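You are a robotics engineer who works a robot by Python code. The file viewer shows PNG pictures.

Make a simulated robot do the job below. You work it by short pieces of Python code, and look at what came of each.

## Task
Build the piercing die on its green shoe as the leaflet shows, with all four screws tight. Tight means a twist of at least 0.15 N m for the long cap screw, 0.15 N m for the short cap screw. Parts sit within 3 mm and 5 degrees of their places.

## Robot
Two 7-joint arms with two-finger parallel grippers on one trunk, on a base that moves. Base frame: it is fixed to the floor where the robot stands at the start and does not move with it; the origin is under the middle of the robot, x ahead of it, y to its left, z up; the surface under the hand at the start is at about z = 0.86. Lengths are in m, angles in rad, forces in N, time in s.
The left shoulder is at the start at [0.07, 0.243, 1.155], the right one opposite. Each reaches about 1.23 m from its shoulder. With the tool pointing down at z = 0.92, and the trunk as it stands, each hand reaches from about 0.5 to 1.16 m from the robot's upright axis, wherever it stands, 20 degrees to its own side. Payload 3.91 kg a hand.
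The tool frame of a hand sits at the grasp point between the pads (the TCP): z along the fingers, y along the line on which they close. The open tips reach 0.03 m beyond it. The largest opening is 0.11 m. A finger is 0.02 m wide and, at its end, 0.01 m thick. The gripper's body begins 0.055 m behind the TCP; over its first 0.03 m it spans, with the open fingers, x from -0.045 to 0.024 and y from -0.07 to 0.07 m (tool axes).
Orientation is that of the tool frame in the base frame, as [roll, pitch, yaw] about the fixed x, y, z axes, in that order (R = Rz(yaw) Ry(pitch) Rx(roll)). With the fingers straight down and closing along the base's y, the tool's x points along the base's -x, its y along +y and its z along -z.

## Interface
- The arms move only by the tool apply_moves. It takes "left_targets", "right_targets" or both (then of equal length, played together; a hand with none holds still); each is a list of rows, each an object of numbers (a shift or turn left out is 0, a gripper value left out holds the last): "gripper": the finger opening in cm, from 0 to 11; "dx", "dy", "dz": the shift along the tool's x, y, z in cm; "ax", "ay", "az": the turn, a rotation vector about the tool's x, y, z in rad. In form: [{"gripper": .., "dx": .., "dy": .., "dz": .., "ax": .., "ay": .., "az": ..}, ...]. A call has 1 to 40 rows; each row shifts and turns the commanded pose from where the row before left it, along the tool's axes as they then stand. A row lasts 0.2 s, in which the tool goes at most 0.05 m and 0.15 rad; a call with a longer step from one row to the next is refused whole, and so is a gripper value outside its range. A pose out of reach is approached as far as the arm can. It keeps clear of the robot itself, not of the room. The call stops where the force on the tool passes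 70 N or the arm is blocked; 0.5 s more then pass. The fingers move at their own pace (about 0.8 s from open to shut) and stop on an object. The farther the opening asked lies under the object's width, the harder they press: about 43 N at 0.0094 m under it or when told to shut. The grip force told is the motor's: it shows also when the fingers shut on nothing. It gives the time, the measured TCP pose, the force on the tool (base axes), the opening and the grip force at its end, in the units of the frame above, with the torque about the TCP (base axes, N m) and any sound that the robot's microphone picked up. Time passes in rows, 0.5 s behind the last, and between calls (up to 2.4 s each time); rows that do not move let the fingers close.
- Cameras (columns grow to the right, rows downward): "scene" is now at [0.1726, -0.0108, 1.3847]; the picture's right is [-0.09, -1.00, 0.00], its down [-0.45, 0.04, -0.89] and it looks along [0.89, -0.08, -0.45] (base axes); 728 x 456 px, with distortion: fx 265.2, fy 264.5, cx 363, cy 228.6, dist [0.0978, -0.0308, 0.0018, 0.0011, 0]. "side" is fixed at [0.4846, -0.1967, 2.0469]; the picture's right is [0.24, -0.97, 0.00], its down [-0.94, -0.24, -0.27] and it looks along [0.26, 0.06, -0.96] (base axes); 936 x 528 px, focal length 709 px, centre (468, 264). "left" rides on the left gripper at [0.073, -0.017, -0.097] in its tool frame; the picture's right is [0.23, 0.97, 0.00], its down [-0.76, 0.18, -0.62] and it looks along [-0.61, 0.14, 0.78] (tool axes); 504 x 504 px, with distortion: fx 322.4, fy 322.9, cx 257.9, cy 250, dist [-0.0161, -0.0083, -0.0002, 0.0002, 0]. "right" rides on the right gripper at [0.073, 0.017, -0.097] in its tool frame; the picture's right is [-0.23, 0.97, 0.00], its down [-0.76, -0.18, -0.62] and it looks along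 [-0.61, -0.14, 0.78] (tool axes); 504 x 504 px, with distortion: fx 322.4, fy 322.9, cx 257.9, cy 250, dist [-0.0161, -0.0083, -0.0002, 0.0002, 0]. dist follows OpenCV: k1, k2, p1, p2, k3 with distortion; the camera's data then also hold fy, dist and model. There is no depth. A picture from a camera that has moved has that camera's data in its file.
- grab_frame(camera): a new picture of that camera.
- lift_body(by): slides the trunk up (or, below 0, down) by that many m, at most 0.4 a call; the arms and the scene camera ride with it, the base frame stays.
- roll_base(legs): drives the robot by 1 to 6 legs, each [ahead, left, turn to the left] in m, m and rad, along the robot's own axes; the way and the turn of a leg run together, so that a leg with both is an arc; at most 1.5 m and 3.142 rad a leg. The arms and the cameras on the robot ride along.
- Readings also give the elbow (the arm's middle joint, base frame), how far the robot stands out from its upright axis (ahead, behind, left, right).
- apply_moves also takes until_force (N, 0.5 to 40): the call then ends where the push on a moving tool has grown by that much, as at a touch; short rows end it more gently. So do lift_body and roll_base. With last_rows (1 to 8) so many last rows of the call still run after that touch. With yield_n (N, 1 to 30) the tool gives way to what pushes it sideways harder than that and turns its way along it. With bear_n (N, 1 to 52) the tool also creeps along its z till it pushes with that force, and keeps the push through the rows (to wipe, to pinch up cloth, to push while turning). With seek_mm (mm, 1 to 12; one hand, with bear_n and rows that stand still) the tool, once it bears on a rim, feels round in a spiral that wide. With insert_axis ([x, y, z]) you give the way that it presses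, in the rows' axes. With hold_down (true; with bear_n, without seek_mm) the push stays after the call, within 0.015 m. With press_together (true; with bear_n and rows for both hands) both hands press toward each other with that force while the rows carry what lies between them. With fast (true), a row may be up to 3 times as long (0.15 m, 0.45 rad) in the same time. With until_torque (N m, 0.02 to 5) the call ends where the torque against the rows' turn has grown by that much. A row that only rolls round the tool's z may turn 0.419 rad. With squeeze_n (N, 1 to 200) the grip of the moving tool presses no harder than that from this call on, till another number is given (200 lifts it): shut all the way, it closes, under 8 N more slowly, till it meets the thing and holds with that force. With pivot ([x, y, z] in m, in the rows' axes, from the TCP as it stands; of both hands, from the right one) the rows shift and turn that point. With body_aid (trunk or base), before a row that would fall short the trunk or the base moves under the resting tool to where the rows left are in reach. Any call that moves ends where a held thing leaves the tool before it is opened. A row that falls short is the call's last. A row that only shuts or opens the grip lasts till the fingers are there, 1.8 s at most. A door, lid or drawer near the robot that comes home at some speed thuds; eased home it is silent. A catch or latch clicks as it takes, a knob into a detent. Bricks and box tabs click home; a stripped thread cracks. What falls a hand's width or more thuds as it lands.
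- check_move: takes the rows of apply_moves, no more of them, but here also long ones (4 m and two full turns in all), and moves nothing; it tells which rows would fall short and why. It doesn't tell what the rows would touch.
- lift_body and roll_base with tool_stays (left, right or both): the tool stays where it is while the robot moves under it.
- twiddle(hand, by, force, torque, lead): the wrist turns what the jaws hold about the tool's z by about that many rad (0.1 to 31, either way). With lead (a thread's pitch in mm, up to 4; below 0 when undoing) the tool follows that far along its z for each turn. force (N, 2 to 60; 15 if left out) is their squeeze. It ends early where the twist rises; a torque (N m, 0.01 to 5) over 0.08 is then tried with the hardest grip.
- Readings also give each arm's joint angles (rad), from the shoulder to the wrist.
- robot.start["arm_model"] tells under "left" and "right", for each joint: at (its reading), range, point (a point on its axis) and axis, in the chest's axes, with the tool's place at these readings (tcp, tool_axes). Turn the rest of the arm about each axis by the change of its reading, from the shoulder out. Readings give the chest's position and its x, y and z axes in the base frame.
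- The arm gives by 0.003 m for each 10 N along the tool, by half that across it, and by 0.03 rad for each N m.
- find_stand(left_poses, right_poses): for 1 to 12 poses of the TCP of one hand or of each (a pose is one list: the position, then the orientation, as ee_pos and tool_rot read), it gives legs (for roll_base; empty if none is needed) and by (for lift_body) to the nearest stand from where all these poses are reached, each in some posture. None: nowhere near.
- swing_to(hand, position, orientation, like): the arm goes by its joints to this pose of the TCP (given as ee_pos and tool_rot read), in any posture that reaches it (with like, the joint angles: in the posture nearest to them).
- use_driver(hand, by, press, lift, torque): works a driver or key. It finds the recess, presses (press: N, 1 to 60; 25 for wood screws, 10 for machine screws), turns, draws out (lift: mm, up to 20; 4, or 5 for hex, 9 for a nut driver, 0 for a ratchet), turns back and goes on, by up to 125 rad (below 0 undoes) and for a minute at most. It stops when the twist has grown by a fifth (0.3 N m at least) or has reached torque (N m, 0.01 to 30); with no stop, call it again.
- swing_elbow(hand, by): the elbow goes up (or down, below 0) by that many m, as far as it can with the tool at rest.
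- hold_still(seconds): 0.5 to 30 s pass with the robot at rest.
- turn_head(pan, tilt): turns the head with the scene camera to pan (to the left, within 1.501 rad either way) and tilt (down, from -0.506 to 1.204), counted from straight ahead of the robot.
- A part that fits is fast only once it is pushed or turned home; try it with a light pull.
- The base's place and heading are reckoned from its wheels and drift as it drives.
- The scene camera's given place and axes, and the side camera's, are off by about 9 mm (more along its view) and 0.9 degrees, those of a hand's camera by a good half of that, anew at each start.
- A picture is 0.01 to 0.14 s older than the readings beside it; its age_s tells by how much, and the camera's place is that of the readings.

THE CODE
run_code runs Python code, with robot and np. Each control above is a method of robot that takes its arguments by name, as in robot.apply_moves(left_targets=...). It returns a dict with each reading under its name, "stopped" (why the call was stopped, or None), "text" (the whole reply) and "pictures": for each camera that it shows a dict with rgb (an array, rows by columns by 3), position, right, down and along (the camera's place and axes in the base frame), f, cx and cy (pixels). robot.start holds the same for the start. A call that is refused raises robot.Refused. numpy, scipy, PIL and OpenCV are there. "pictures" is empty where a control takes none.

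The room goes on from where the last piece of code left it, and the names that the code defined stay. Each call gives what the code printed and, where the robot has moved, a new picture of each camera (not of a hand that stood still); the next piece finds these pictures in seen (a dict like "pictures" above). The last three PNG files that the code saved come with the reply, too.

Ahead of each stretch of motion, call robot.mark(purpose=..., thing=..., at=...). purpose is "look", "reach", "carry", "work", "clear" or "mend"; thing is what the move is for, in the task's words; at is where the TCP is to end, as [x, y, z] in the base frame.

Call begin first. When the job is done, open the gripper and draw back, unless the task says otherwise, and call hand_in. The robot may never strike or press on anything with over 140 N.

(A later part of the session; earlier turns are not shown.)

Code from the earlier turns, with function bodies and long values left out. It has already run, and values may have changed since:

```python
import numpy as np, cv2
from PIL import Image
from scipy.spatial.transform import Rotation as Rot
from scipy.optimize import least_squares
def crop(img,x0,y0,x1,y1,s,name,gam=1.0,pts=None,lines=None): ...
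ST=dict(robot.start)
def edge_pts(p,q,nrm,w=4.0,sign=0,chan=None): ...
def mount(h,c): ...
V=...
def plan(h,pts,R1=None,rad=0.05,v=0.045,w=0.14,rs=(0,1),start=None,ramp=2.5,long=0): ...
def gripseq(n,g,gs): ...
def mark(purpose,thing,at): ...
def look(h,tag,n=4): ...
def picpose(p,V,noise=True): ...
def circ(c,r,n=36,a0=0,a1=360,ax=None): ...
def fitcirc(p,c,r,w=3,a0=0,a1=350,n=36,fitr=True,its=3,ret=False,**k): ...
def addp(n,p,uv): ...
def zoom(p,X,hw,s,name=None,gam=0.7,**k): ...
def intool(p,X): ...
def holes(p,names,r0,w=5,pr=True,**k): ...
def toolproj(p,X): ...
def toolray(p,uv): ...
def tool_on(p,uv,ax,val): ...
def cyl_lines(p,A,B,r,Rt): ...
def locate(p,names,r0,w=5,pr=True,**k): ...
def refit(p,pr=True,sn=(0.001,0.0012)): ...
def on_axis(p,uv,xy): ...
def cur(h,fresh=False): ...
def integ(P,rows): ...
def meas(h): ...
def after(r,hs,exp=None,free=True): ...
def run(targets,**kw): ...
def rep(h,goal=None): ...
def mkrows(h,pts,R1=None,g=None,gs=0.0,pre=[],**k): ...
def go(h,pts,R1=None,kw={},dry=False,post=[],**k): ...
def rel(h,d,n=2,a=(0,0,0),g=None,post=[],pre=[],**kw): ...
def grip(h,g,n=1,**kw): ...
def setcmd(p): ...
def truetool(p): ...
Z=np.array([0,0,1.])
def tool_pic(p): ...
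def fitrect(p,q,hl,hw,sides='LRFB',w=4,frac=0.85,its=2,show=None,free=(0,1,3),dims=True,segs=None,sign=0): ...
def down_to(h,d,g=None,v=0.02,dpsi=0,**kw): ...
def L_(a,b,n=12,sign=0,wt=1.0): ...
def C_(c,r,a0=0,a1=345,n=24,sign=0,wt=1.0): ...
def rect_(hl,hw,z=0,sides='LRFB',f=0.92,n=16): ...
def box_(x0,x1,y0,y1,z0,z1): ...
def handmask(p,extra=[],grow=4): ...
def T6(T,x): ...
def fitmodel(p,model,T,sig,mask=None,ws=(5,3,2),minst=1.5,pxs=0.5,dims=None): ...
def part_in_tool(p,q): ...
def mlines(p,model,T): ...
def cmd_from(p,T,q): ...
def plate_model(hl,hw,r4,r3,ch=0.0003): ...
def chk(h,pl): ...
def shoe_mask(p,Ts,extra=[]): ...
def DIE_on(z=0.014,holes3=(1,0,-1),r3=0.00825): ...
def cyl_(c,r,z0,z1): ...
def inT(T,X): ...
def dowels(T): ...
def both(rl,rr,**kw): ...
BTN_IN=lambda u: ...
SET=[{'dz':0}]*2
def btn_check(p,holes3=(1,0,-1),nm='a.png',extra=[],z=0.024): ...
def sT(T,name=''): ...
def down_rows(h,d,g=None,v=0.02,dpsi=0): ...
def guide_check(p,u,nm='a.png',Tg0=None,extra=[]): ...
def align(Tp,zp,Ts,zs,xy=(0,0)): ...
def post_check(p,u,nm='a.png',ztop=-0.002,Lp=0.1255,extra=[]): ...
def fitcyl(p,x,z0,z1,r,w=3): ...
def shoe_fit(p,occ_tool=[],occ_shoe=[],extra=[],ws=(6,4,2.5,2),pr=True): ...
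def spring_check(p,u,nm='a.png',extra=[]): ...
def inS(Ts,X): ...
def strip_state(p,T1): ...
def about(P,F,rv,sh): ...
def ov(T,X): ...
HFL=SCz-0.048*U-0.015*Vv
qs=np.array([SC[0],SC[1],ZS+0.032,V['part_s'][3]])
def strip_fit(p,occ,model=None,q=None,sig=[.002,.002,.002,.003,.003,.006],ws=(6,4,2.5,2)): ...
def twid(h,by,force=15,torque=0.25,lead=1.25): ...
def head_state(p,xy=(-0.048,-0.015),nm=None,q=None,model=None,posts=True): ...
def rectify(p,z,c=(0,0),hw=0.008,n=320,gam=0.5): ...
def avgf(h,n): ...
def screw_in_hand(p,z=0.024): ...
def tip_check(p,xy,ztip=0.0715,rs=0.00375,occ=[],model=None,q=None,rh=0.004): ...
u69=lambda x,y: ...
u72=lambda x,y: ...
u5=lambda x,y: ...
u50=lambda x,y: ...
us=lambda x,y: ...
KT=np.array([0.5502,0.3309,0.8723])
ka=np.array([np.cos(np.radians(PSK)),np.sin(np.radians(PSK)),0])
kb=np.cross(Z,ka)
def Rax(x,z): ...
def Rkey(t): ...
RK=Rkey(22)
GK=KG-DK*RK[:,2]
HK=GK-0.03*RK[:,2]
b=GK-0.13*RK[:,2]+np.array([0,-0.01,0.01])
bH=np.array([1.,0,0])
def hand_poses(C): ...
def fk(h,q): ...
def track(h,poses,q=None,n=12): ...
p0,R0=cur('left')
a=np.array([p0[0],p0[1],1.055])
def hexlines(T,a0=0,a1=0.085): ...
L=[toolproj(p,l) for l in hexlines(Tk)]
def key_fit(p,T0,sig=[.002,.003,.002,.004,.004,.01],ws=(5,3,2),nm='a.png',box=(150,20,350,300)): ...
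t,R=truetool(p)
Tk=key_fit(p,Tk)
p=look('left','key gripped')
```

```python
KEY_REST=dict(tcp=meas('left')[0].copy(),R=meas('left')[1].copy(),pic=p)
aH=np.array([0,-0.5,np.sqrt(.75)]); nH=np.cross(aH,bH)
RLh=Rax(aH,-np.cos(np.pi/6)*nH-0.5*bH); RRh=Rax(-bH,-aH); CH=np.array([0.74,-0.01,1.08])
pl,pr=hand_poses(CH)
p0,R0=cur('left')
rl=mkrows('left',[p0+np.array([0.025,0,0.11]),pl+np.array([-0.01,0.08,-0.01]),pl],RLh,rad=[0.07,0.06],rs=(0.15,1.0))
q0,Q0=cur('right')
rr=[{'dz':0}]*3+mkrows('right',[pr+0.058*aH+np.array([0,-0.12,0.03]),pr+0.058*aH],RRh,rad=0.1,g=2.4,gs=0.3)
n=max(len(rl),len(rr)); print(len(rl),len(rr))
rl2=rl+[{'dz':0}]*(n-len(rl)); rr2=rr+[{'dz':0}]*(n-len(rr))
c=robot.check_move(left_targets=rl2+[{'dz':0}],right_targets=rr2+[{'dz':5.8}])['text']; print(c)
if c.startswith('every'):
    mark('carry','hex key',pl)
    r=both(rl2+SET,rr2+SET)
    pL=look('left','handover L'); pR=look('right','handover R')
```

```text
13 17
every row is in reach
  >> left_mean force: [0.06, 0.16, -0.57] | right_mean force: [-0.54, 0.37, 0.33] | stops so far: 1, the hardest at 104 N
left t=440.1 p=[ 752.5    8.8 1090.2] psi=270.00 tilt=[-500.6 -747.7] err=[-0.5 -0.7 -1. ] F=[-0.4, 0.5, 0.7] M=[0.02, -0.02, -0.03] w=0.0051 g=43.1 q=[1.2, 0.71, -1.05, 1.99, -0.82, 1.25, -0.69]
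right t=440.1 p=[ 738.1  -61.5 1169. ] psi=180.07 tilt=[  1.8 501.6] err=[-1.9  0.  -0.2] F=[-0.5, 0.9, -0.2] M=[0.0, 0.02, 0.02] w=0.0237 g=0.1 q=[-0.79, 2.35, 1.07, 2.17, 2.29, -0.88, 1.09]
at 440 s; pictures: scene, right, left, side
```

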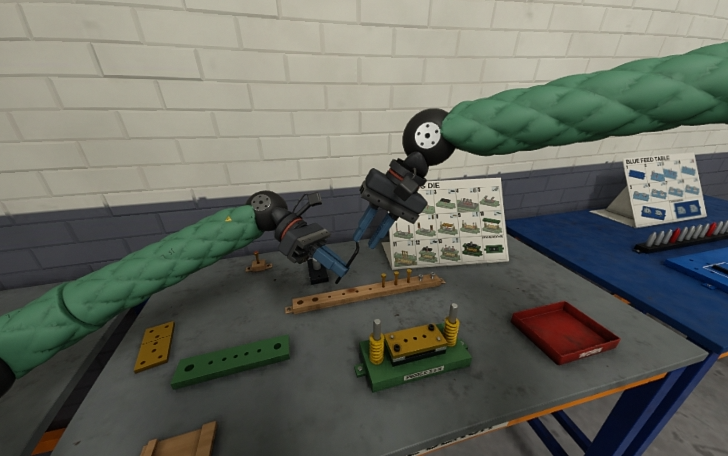

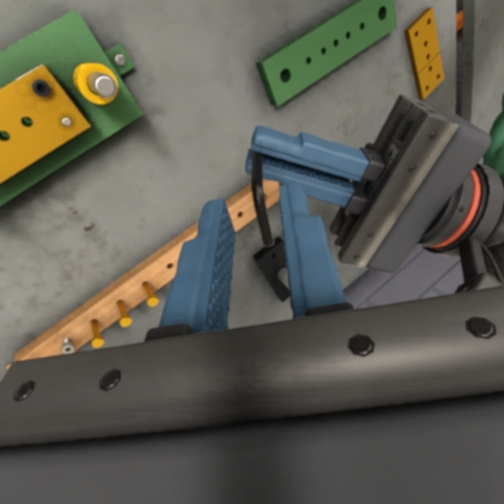

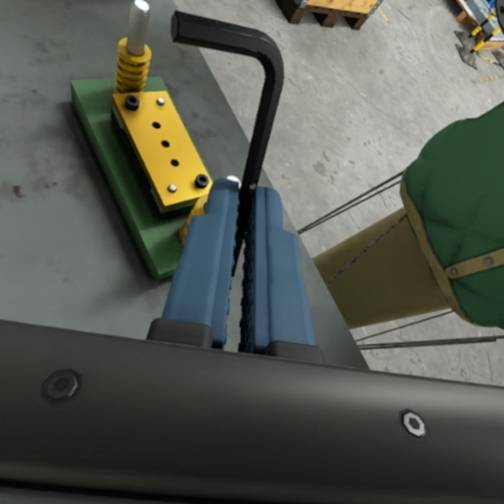

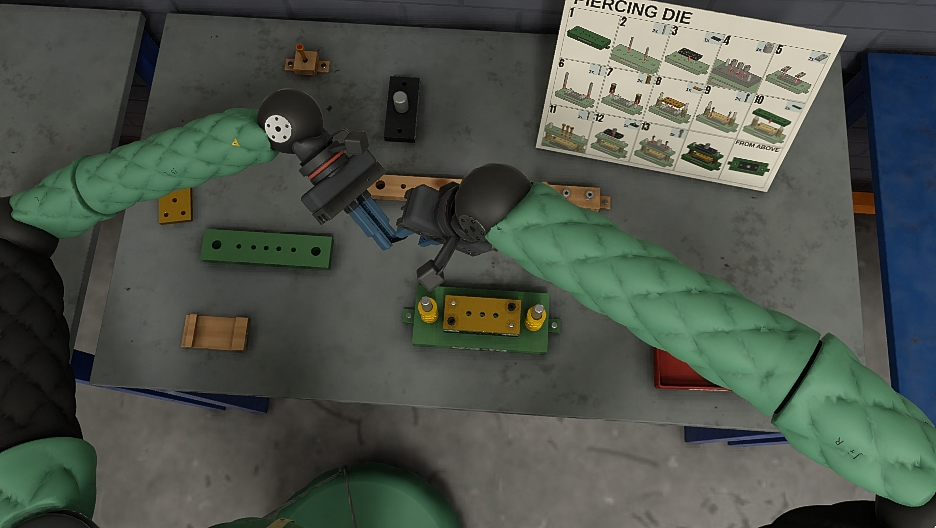

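```python
KD=dict(ac=0.0930,bs=0.033,rb=0.009)
def keyline(a0=0.002,n=30):
    ac,bs,rb=KD['ac'],KD['bs'],KD['rb']; t=np.radians(np.linspace(10,80,6))
    X=np.vstack([np.c_[np.linspace(a0,ac-rb,n),np.zeros((n,2))],np.c_[ac-rb+rb*np.sin(t),rb-rb*np.cos(t),0*t],np.c_[np.full(10,ac),np.linspace(rb,bs-0.002,10),np.zeros(10)]])
    Tn=np.vstack([np.tile([1.,0,0],(n,1)),np.c_[np.cos(t),np.sin(t),0*t],np.tile([0,1.,0],(10,1))]); return X,Tn
def tube_obs(p,T,mask,w=4,r=0.0032,a0=0.002):
    Rt=mount(p['cam'],V['m'+p['cam']]); X,Tn=keyline(a0); Xw=inT(T,X); Tw=Tn@T[1].T; v=Xw-Rt[1]; s_=np.cross(Tw,v); sn=np.linalg.norm(s_,axis=1)/np.linalg.norm(v,axis=1); s_/=np.linalg.norm(s_,axis=1)[:,None]
    qa,qb=toolproj(p,Xw+r*s_),toolproj(p,Xw-r*s_); nr=(qa-qb)/np.linalg.norm(qa-qb,axis=1)[:,None]
    ok=sn>0.25
    for q in(qa,qb): ok&=(q.min(1)>5)&(q.max(1)<498); ok&=~mask[np.clip(q[:,1].round().astype(int),0,503),np.clip(q[:,0].round().astype(int),0,503)]
    pp=dict(p,rgb=255*(p['rgb']/255.)**0.6); ea,sa=edge_pts(pp,qa[ok],nr[ok],w,sign=1); eb,sb=edge_pts(pp,qb[ok],-nr[ok],w,sign=1); g=(sa>4)&(sb>4)
    return X[ok][g],((ea+eb)/2)[g],nr[ok][g],np.vstack([ea[g],eb[g]])
def key_pose(views,T,sig,ws=(7,5,3,2.5),c=np.array([0.07,0,0])):
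    # views: (picture, mask, transform from the reference tool to that tool)
    x=np.zeros(6); sig=np.array(sig,float)
    def TT(x): R=Rot.from_rotvec(x[3:]).as_matrix()@T[1]; return T[0]+T[1]@c+x[:3]-R@c,R
    mv=lambda A,B:(A[0]+A[1]@B[0],A[1]@B[1])
    for w in ws:
        O=[tube_obs(p,mv(A,TT(x)),m,w) for p,m,A in views]
        f=lambda y:np.r_[np.concatenate([((toolproj(p,inT(mv(A,TT(y)),o[0]))-o[1])*o[2]).sum(1)/0.5 for (p,m,A),o in zip(views,O)]),y/sig]
        so=least_squares(f,x,loss='soft_l1',x_scale=sig); x=so.x
    print('key fit n',[len(o[0]) for o in O],'med',round(np.median(np.abs(so.fun[:-6]))*0.5,2),'dx',np.round(x*1000,1)); return TT(x),[o[3] for o in O]
I3=(np.zeros(3),np.eye(3))
RkL=RLh.T@np.c_[aH,bH,nH]; TkL=(np.array([-0.036,0,0.026]),RkL)
TkL,(eL,)=key_pose([(pL,handmask(pL,grow=1),I3)],TkL,[.003,.0003,.0012,.08,.015,.004]); print('in left: tip',np.round(TkL[0]*1000,2),'a',np.round(TkL[1][:,0],3),'b',np.round(TkL[1][:,1],3))
def rel_LR(pL,pR):
    tl,Rl=truetool(pL); tr,Rr=truetool(pR); return (tl-tr)@Rr,Rr.T@Rl
A=rel_LR(pL,pR); TkR0=(A[0]+A[1]@TkL[0],A[1]@TkL[1]); print('prior in right: tip',np.round(TkR0[0]*1000,2),'a',np.round(TkR0[1][:,0],3),'b',np.round(TkR0[1][:,1],3))
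LF=[inT(A,box_(-.011,.011,-.014,.014,-0.04,0.031))]
TkR,(eR,)=key_pose([(pR,handmask(pR,LF,grow=1),I3)],TkR0,[.0015,.002,.0015,.01,.01,.05]); print('in right: tip',np.round(TkR[0]*1000,2),'bend',np.round(inT(TkR,np.array([.093,0,0]))*1000,2),'a',np.round(TkR[1][:,0],3),'b',np.round(TkR[1][:,1],3))
X,_=keyline(0)
Image.fromarray(np.hstack([crop(pL['rgb'],150,0,330,240,4,None,0.5,pts=eL,lines=[toolproj(pL,inT(TkL,X))]),crop(pR['rgb'],200,110,320,270,6,None,0.6,pts=eR,lines=[toolproj(pR,inT(TkR,X))]+[toolproj(pR,inT(A,np.array([[.01,y,-.02],[.01,y,.03],[-.01,y,.03]]))) for y in(-0.003,0.003)])])).save('a.png')
```

```text
key fit n [29] med 0.14 dx [  -0.4    0.4   -1.2 -124.3   -0.5    0.7]
in left: tip [-36.4    0.36  24.79] a [1.    0.001 0.   ] b [ 0.001 -0.921 -0.389]
prior in right: tip [ -1.44   0.09 139.88] a [-0.001 -0.003 -1.   ] b [-0.992 -0.127  0.001]
key fit n [17] med 0.15 dx [  0.4   0.7   0.2   1.4   0.1 -85.7]
in right: tip [ -1.     0.69 140.12] bend [-1.12  0.57 47.12] a [-0.001 -0.001 -1.   ] b [-0.999 -0.042  0.001]
at 440 s; pictures: a.png
```

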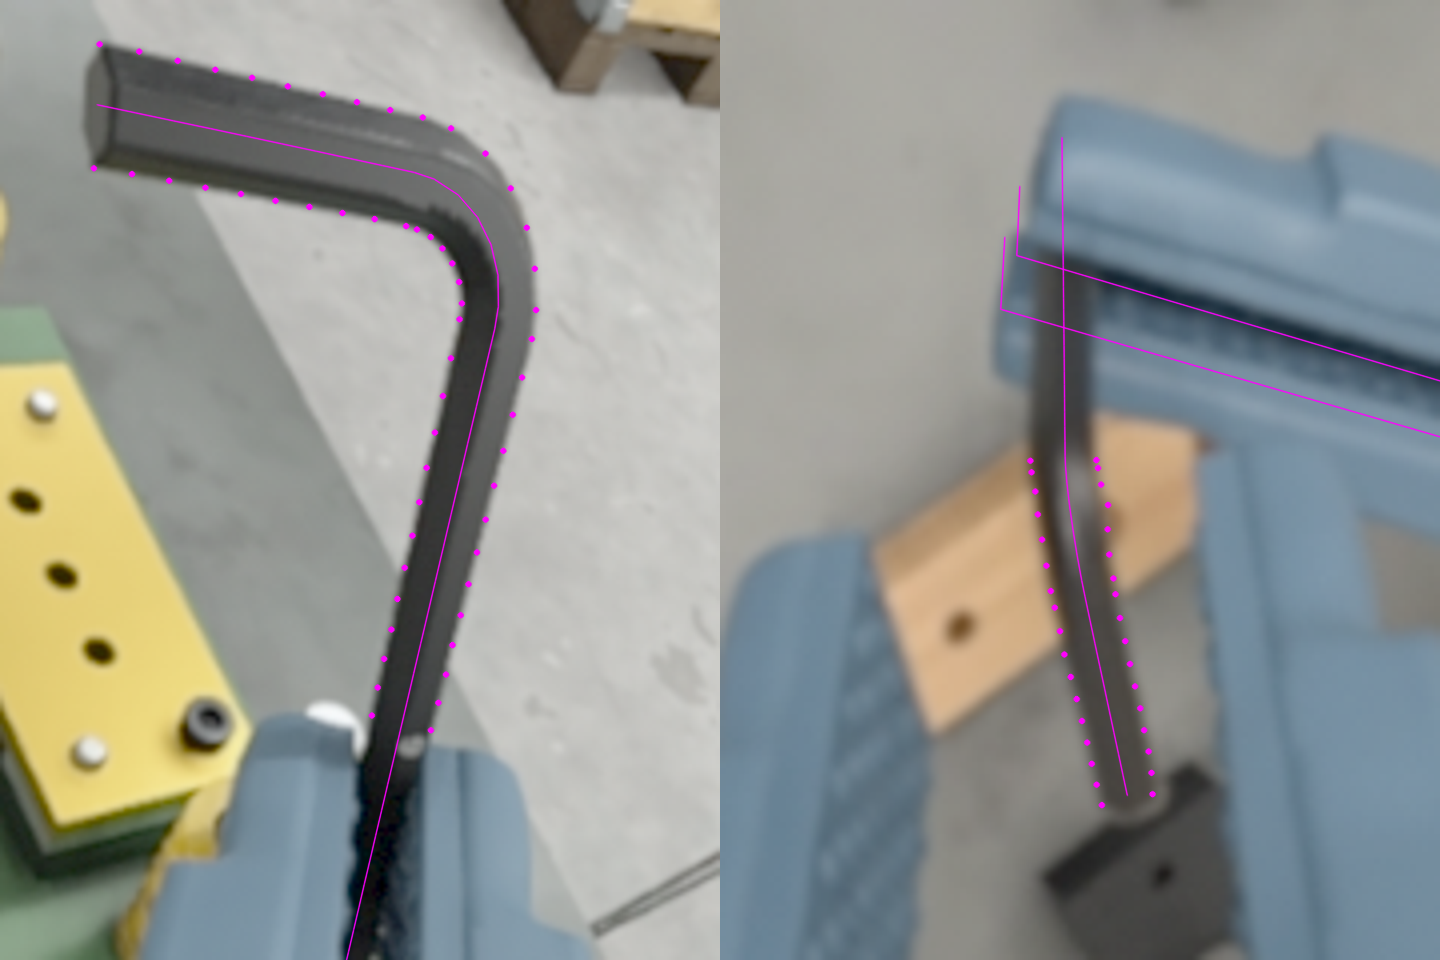

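```python
mark('reach','hex key',pr)
p0,R0=cur('right'); e=p0+R0@np.array([-0.0007,0.0004,0.0575]); m=p0+R0@np.array([-0.0007,0.0004,0.02])
r=go('right',[m,e],R0@Rot.from_rotvec([0,0,0.05]).as_matrix(),rad=0.01,v=0.02,ramp=2,rs=(0,0.5),post=SET)
pL=look('left','handover L2'); pR=look('right','handover R2')
A=rel_LR(pL,pR); TkR0=(A[0]+A[1]@TkL[0],A[1]@TkL[1]); print('prior in right: tip',np.round(TkR0[0]*1000,2),'a',np.round(TkR0[1][:,0],3),'b',np.round(TkR0[1][:,1],3))
LF=[inT(A,box_(-.011,.011,-.014,.014,-0.04,0.031))]
TkR,(eR,)=key_pose([(pR,handmask(pR,LF,grow=1),I3)],TkR0,[.0015,.002,.0015,.01,.01,.08]); print('in right: tip',np.round(TkR[0]*1000,2),'bend',np.round(inT(TkR,np.array([.093,0,0]))*1000,2),'a',np.round(TkR[1][:,0],3),'b',np.round(TkR[1][:,1],3))
Ai=(-A[0]@A[1],A[1].T); w=pR['w']/2
RF=[toolproj(pL,inT(Ai,np.array([[.01,y,-.0],[.01,y,.03],[-.01,y,.03],[-.01,y,0]]))) for y in(-w-0.0005,w+0.0005)]
Image.fromarray(np.hstack([crop(pL['rgb'],130,0,370,240,4,None,0.6,lines=[toolproj(pL,inT(TkL,X))]+RF),crop(pR['rgb'],180,120,360,360,4,None,0.6,pts=eR,lines=[toolproj(pR,inT(TkR,X))])])).save('a.png')
```

```text
>> left_mean force: [-0.14, 0.11, -0.29] | right_mean force: [0.03, -0.26, 0.09] | stops so far: 1, the hardest at 104 N
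right t=442.3 p=[ 739.2  -32.  1119. ] psi=177.67 tilt=[ -0.1 496.3] err=[-0.8  0.4 -0.5] F=[-1.3, -0.7, 0.9] M=[-0.02, 0.05, -0.04] w=0.0237 g=0.0 q=[-0.83, 2.43, 1.01, 2.19, 2.23, -0.77, 1.17]
prior in right: tip [-0.78  0.34 81.89] a [ 0.001 -0.009 -1.   ] b [-0.997 -0.078  0.   ]
key fit n [16] med 0.12 dx [  0.4   0.8   0.4   2.7   0.7 -91.7]
in right: tip [-0.25  0.98 82.29] bend [ -0.32   0.44 -10.71] a [-0.001 -0.006 -1.   ] b [-1.     0.013  0.001]
at 442 s; pictures: scene, right, side, a.png
```

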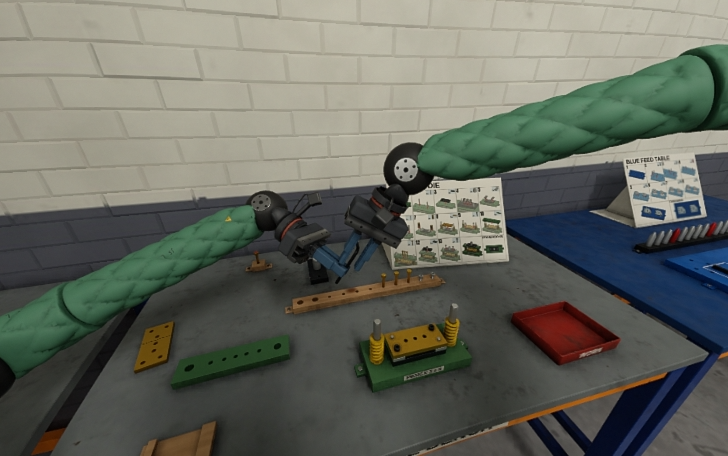

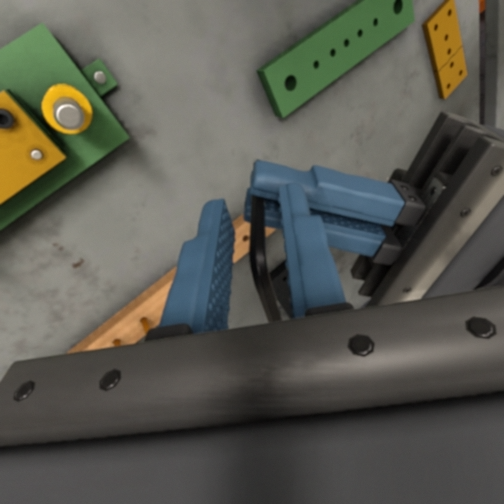

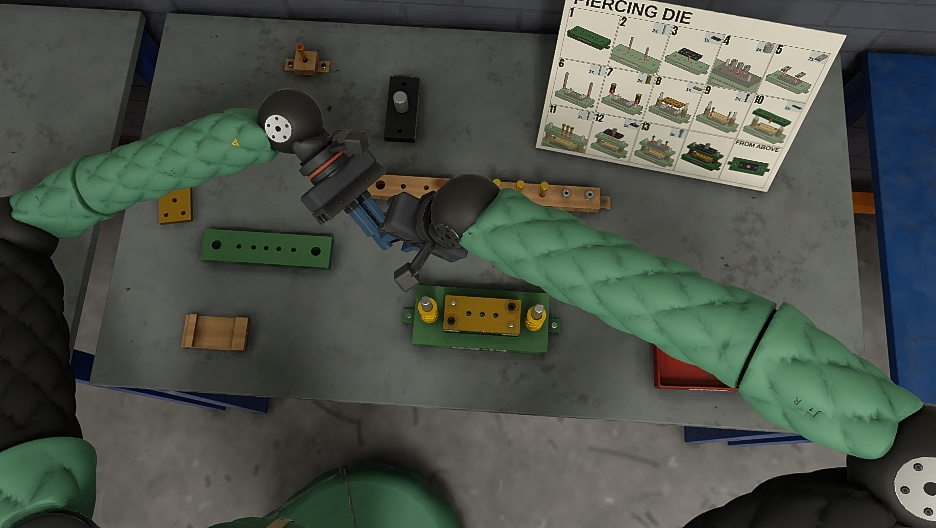

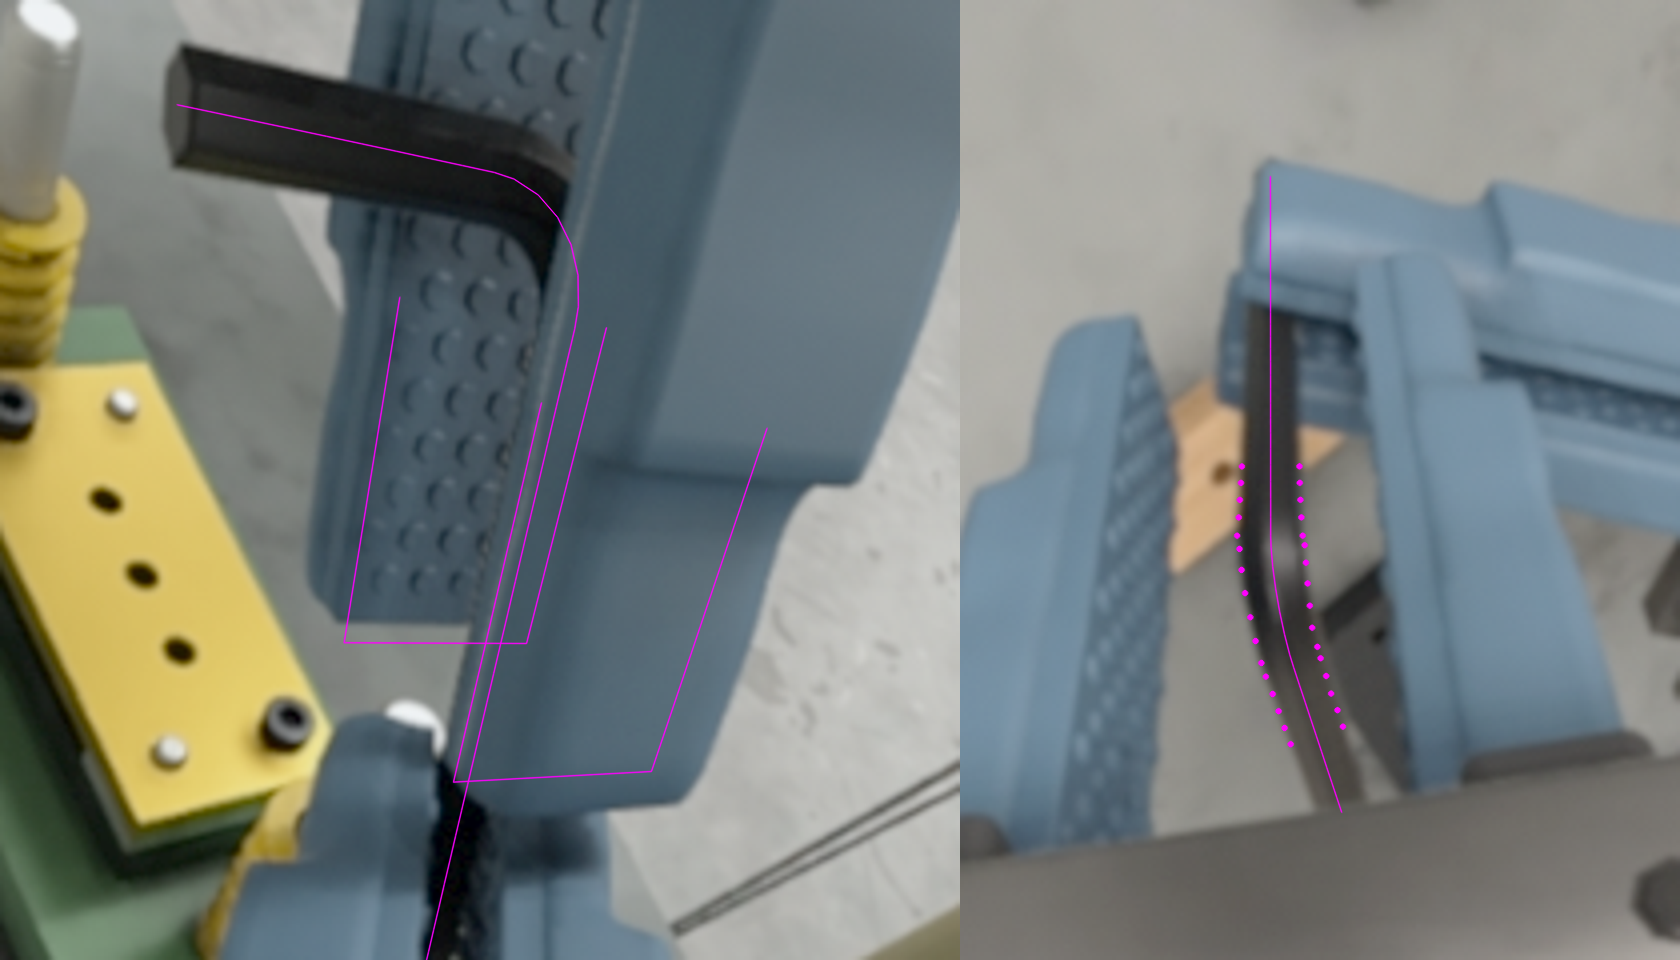

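```python
r=run({'right':[dict(dy=0.09,dx=-0.03),{'gripper':0}]})
if ST['right_grip_force']>35 and 0.003<ST['right_gripper_width']<0.008:
    mark('clear','hex key',pl-0.05*RLh[:,2])
    r=grip('left',2.0)
HO=dict(L=cur('left'),R=cur('right'))
pR=look('right','key in right')
TkR,(eR,)=key_pose([(pR,handmask(pR,[inT(A,box_(-.011,.011,-.022,.022,-0.04,0.031))],grow=0),I3)],TkR,[.001,.001,.001,.01,.01,.05]); print('in right: tip',np.round(TkR[0]*1000,2),'bend',np.round(inT(TkR,np.array([.093,0,0]))*1000,2),'a',np.round(TkR[1][:,0],3),'b',np.round(TkR[1][:,1],3))
```

```text
>> stops so far: 1, the hardest at 104 N
right t=443.0 p=[ 740.3  -30.8 1119.5] psi=177.69 tilt=[ -0.7 497.2] err=[ 0.3  0.6 -0.3] F=[0.9, -1.2, -0.8] M=[0.02, 0.0, -0.04] w=0.0054 g=42.3 q=[-0.83, 2.43, 1.01, 2.19, 2.24, -0.77, 1.17]
  >> left_mean force: [-0.02, -0.01, -0.11] | right_mean force: [-0.06, -0.06, 0.12] | stops so far: 1, the hardest at 104 N
left t=444.2 p=[ 752.9    6.8 1089.3] psi=270.38 tilt=[-500.1 -749.1] err=[ 0.1 -2.4 -1.5] F=[0.4, 1.1, -0.6] M=[-0.02, -0.03, 0.02] w=0.0201 g=0.1 q=[1.2, 0.71, -1.05, 1.99, -0.82, 1.25, -0.69]
Traceback (most recent call last):
  File "code127", line 7, in <module>
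    TkR,(eR,)=key_pose([(pR,handmask(pR,[inT(A,box_(-.011,.011,-.022,.022,-0.04,0.031))],grow=0),I3)],TkR,[.001,.001,.001,.01,.01,.05]); print('in right: tip',np.round(TkR[0]*1000,2),'bend',np.round(inT(TkR,np.array([.093,0,0]))*1000,2),'a',np.round(TkR[1][:,0],3),'b',np.round(TkR[1][:,1],3))
              ~~~~~~~~^^^^^^^^^^^^^^^^^^^^^^^^^^^^^^^^^^^^^^^^^^^^^^^^^^^^^^^^^^^^^^^^^^^^^^^^^^^^^^^^^^^^^^^^^^^^^^^^^^^^^^^^^^^^^^^^^
  File "code125", line 21, in key_pose
    so=least_squares(f,x,loss='soft_l1',x_scale=sig); x=so.x
  File "code125", line 20, in <lambda>
    f=lambda y:np.r_[np.concatenate([((toolproj(p,inT(mv(A,TT(y)),o[0]))-o[1])*o[2]).sum(1)/0.5 for (p,m,A),o in zip(views,O)]),y/sig]
                                       ~~~~~~~~~~~~~~~~~~~~~~~~~~~~~~~~~^~~~~
ValueError: operands could not be broadcast together with shapes (0,2) (0,)
at 444 s; pictures: scene, right, left, side
```

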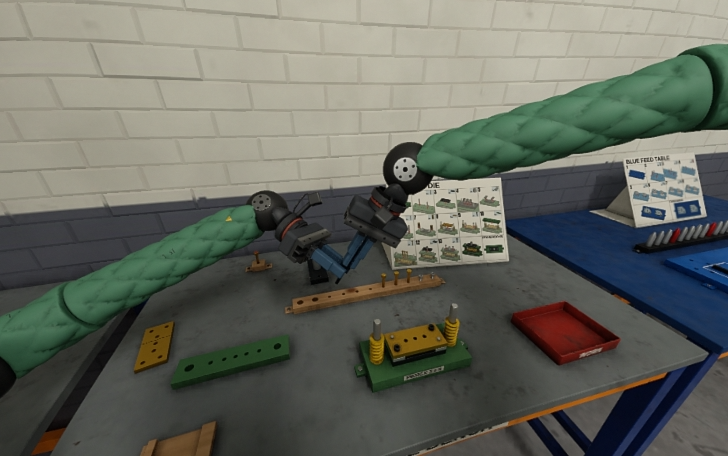

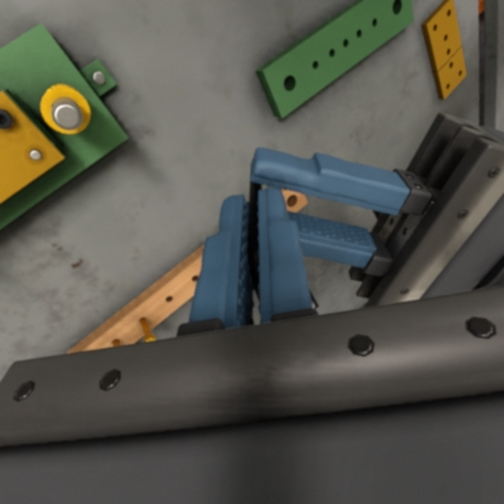

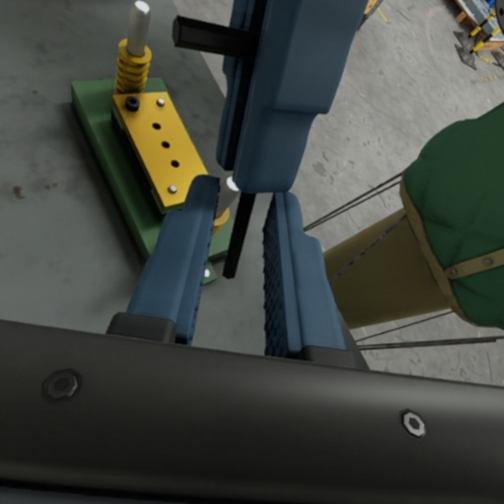

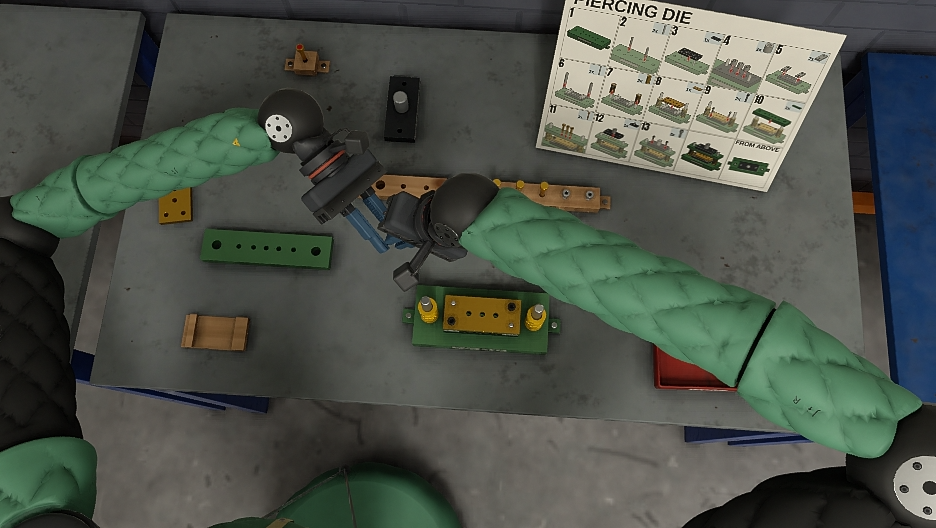

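```python
qt=V['part_t']; pst=np.degrees(qt[3])%360; TT_=np.array([qt[0],qt[1],qt[2]+0.016+0.035])
p0,R0=cur('left')
rl=mkrows('left',[p0-0.06*R0[:,2],TT_+np.array([0.01,-0.01,0.10]),TT_],pst,rad=[0.03,0.07],rs=(0.12,0.85),g=7.2,gs=0.4)
PSD=190.3; ZK=0.082; TR=HFL+(0.040+0.010+ZK)*Z
rr=[{'dz':0}]*3+mkrows('right',[np.array([TR[0],TR[1],1.125]),TR],PSD,rad=0.035,rs=(0,0.62))
n=max(len(rl),len(rr)); print(len(rl),len(rr)); rl2=rl+[{'dz':0}]*(n-len(rl)); rr2=rr+[{'dz':0}]*(n-len(rr))
c=robot.check_move(left_targets=rl2,right_targets=rr2)['text']; print(c)
if c.startswith('every'):
    mark('carry','hex key to the front-left long cap screw',TR)
    r=both(rl2+SET,rr2+SET)
    pL=look('left','over top plate'); p=look('right','key over FL',8)
    crop(p['rgb'],190,100,330,260,6,'a.png',0.5)
```

```text
14 12
every row is in reach
  >> left_mean force: [-0.09, -0.03, -0.16] | right_mean force: [-0.17, -0.14, 0.01] | stops so far: 1, the hardest at 104 N
left t=448.5 p=[734.2 233.7 925.6] psi=280.04 tilt=[ 3.4 -2.6] err=[ 0.9 -1.6 -0.4] F=[0.2, -0.4, 0.5] M=[0.0, -0.01, 0.01] w=0.0717 g=0.1 q=[1.37, 1.03, -1.41, 2.26, -1.67, 1.62, -0.18]
right t=448.5 p=[ 676.7 -115.6 1016. ] psi=190.25 tilt=[3. 2.] err=[-1.9 -3.  -1.2] F=[0.0, -0.5, 0.6] M=[-0.01, 0.0, 0.0] w=0.0054 g=43.3 q=[-0.82, 2.49, 0.87, 2.34, 1.89, -1.06, 1.23]
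at 449 s; pictures: scene, right, left, side, a.png
```

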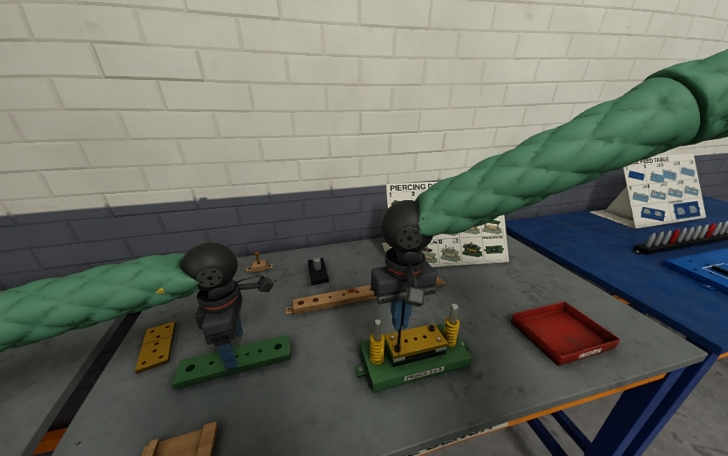

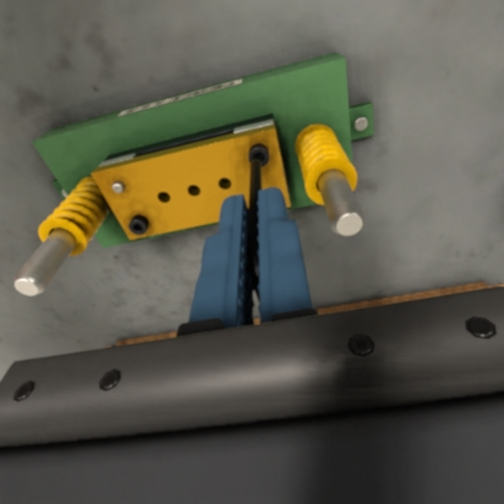

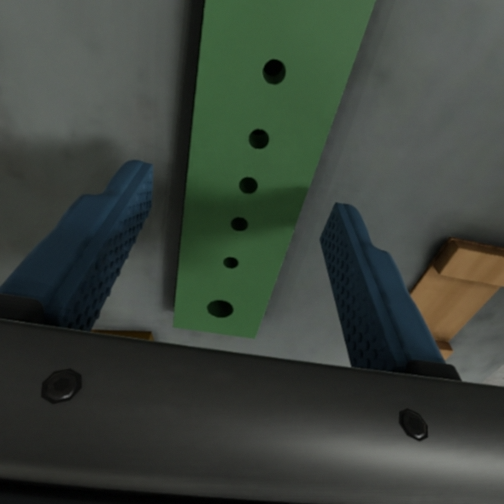

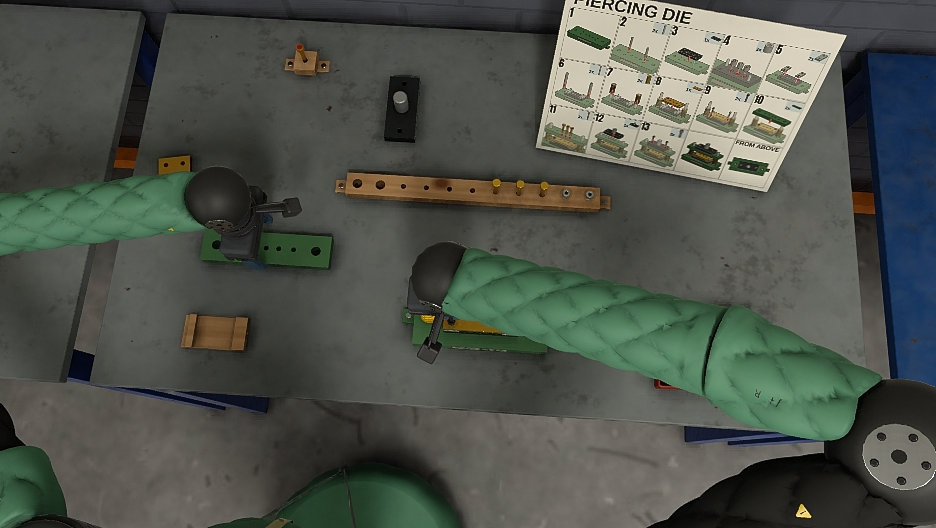

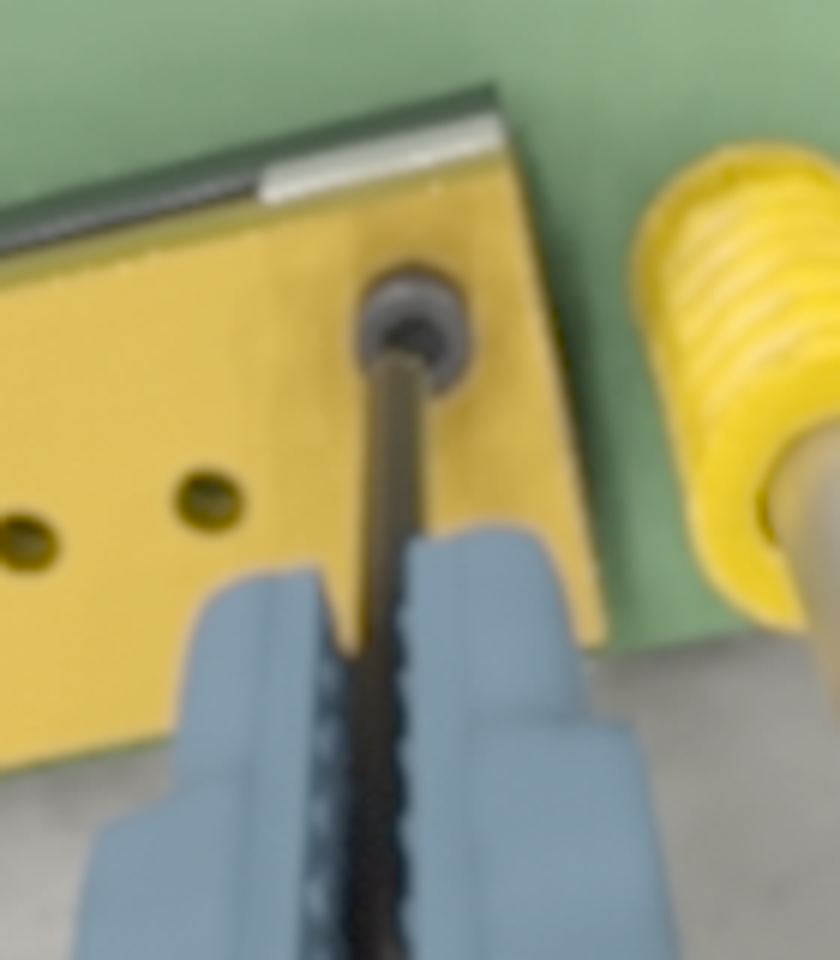

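```python
def key_check(p,xy,q=None,model=None,hh=0.0075,ztip=ZK,occ=[]):
    T0=part_in_tool(p,qs if q is None else q)
    o=[cyl_((0,0),0.005,0.03,ztip+0.001)]+[inT(T0,cyl_((s*0.087,0),0.017,-0.03,0.029)) for s in(1,-1) if q is None]+[inT(T0,cyl_((s*0.087,0),0.009,0,0.073)) for s in(1,-1) if q is None]+occ
    T,e=strip_fit(p,o,model=model,q=q,ws=(6,4,2.5,2)); hd=inT(T,np.array([*xy,hh])); print('head by plate',np.round(hd*1000,2))
    tp=tool_pic(dict(p,rgb=255*(p['rgb']/255.)**0.5))
    y,e2=fitcyl(p,-0.0003,0.055,ztip-0.008,0.003,w=3)
    c2,r_,er,e6=fitcirc(tp,np.array([-0.0003,y[1],ztip-0.0005]),0.003,w=2,a0=-50,a1=50,n=8,fitr=False,ret=True); print('tip',np.round(c2*1000,2),round(er,2))
    a=crop(p['rgb'],60,40,420,300,3.5,None,0.7,pts=e); b=crop(p['rgb'],225,125,290,216,10,None,0.6,pts=np.vstack([e2,e6]),lines=[toolproj(p,circ(hd,r)) for r in(0.0064,0.0035)]); b2=crop(p['rgb'],225,125,290,216,10,None,0.6)
    Image.fromarray(a).save('b.png'); Image.fromarray(np.hstack([b,b2])).save('a.png'); return T,hd,c2
STR3=rect_(0.062-.0002,0.028-.0002)+[C_((a*.022,0,0),0.0042,wt=0.8) for a in(1,0,-1)]
Tst,hd,tip=key_check(p,(-0.048,-0.015),model=STR3)
```

```text
prior t [-17.18 -45.48  98.83] rot(mrad) [   3.7    1.4 1570.4]
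fit t [-15.15 -46.34  97.7 ] rot(mrad) [   1.9    0.6 1567.2]
[(0, 16, 0.01), (1, 6, 0.08), (2, 28, -0.09), (3, 15, -0.18), (4, 24, 0.6), (5, 24, 0.6), (6, 24, 0.54)]
head by plate [ 0.01  1.61 90.21]
cyl y0,y1,dia [-0.29 -0.29  5.55] med 0.07
tip [ 0.66  0.37 81.5 ] 0.26
at 449 s; pictures: b.png, a.png
```

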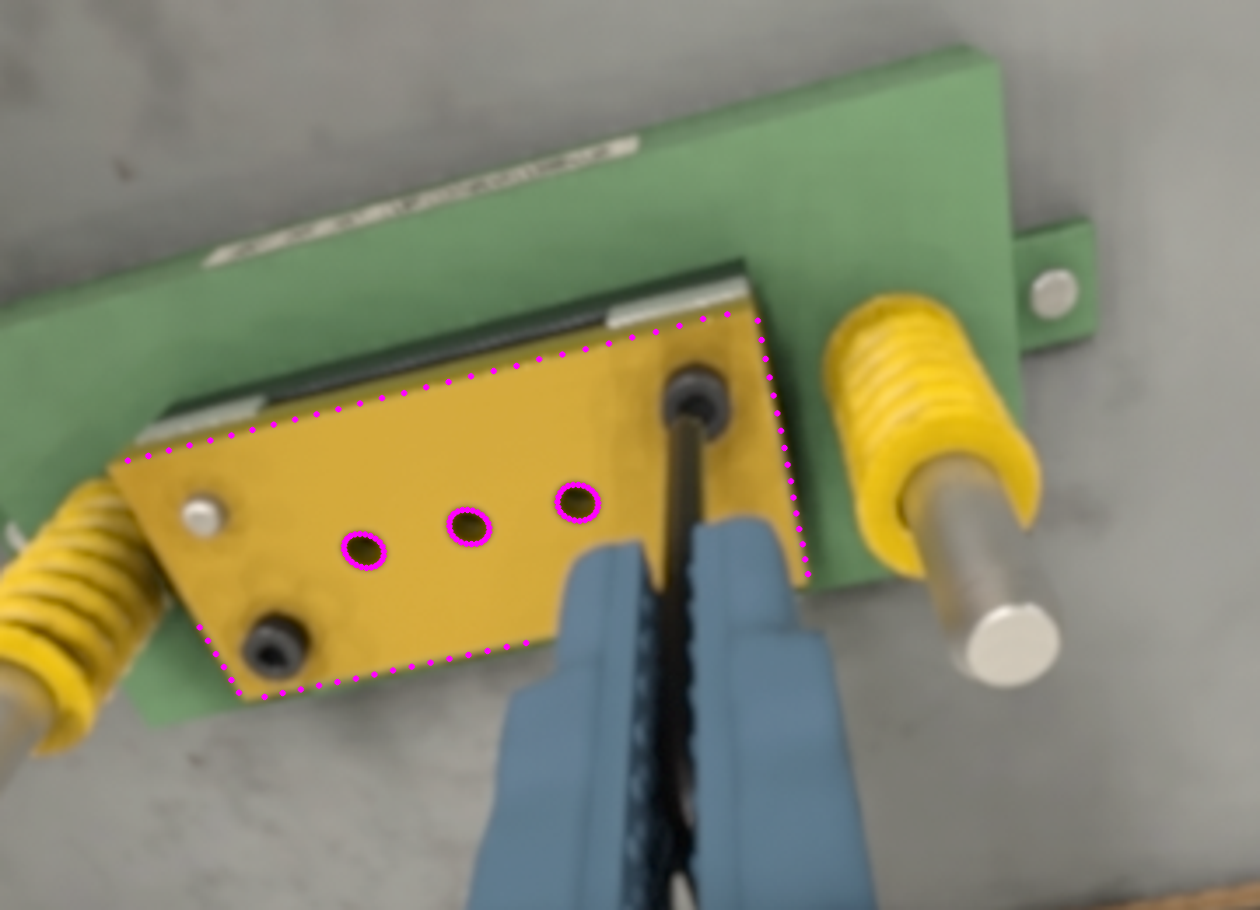

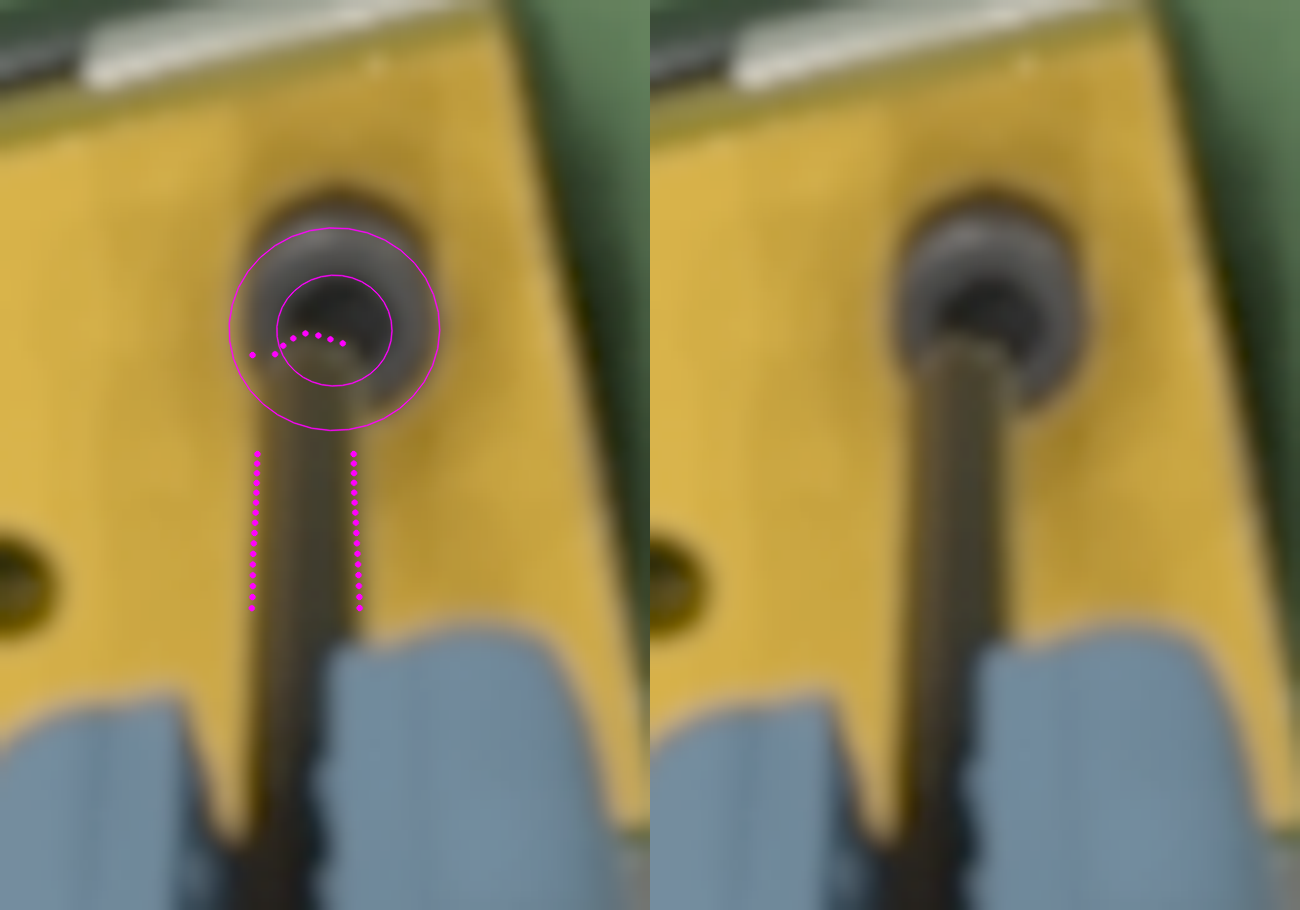

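```python
r=rel('right',[0.0,0.0014,0.003],2,post=SET)
p=look('right','key over FL 2',8)
Tst,hd,tip=key_check(p,(-0.048,-0.015),model=STR3)
```

```text
>> left_mean force: [0.06, -0.2, 0.1] | right_mean force: [-0.1, 0.03, -0.31] | stops so far: 1, the hardest at 104 N
right t=449.4 p=[ 679.1 -111.  1014.3] psi=190.14 tilt=[2.7 2.2] err=[1.5 1.4 0.6] F=[1.0, -0.3, 0.5] M=[0.01, 0.01, -0.01] w=0.0054 g=43.2 q=[-0.82, 2.5, 0.87, 2.34, 1.89, -1.05, 1.23]
prior t [-14.16 -49.55  97.08] rot(mrad) [   3.7    1.1 1568.5]
fit t [-13.56 -47.73  94.35] rot(mrad) [   1.7    1.3 1566.6]
[(0, 10, -0.16), (1, 7, 0.09), (2, 28, -0.07), (3, 16, -0.1), (4, 24, 0.56), (5, 24, 0.54), (6, 24, 0.61)]
head by plate [ 1.63  0.2  86.83]
cyl y0,y1,dia [-0.3  -0.33  5.51] med 0.07
tip [ 0.65  0.39 81.5 ] 0.07
at 449 s; pictures: scene, right, side, b.png, a.png
```

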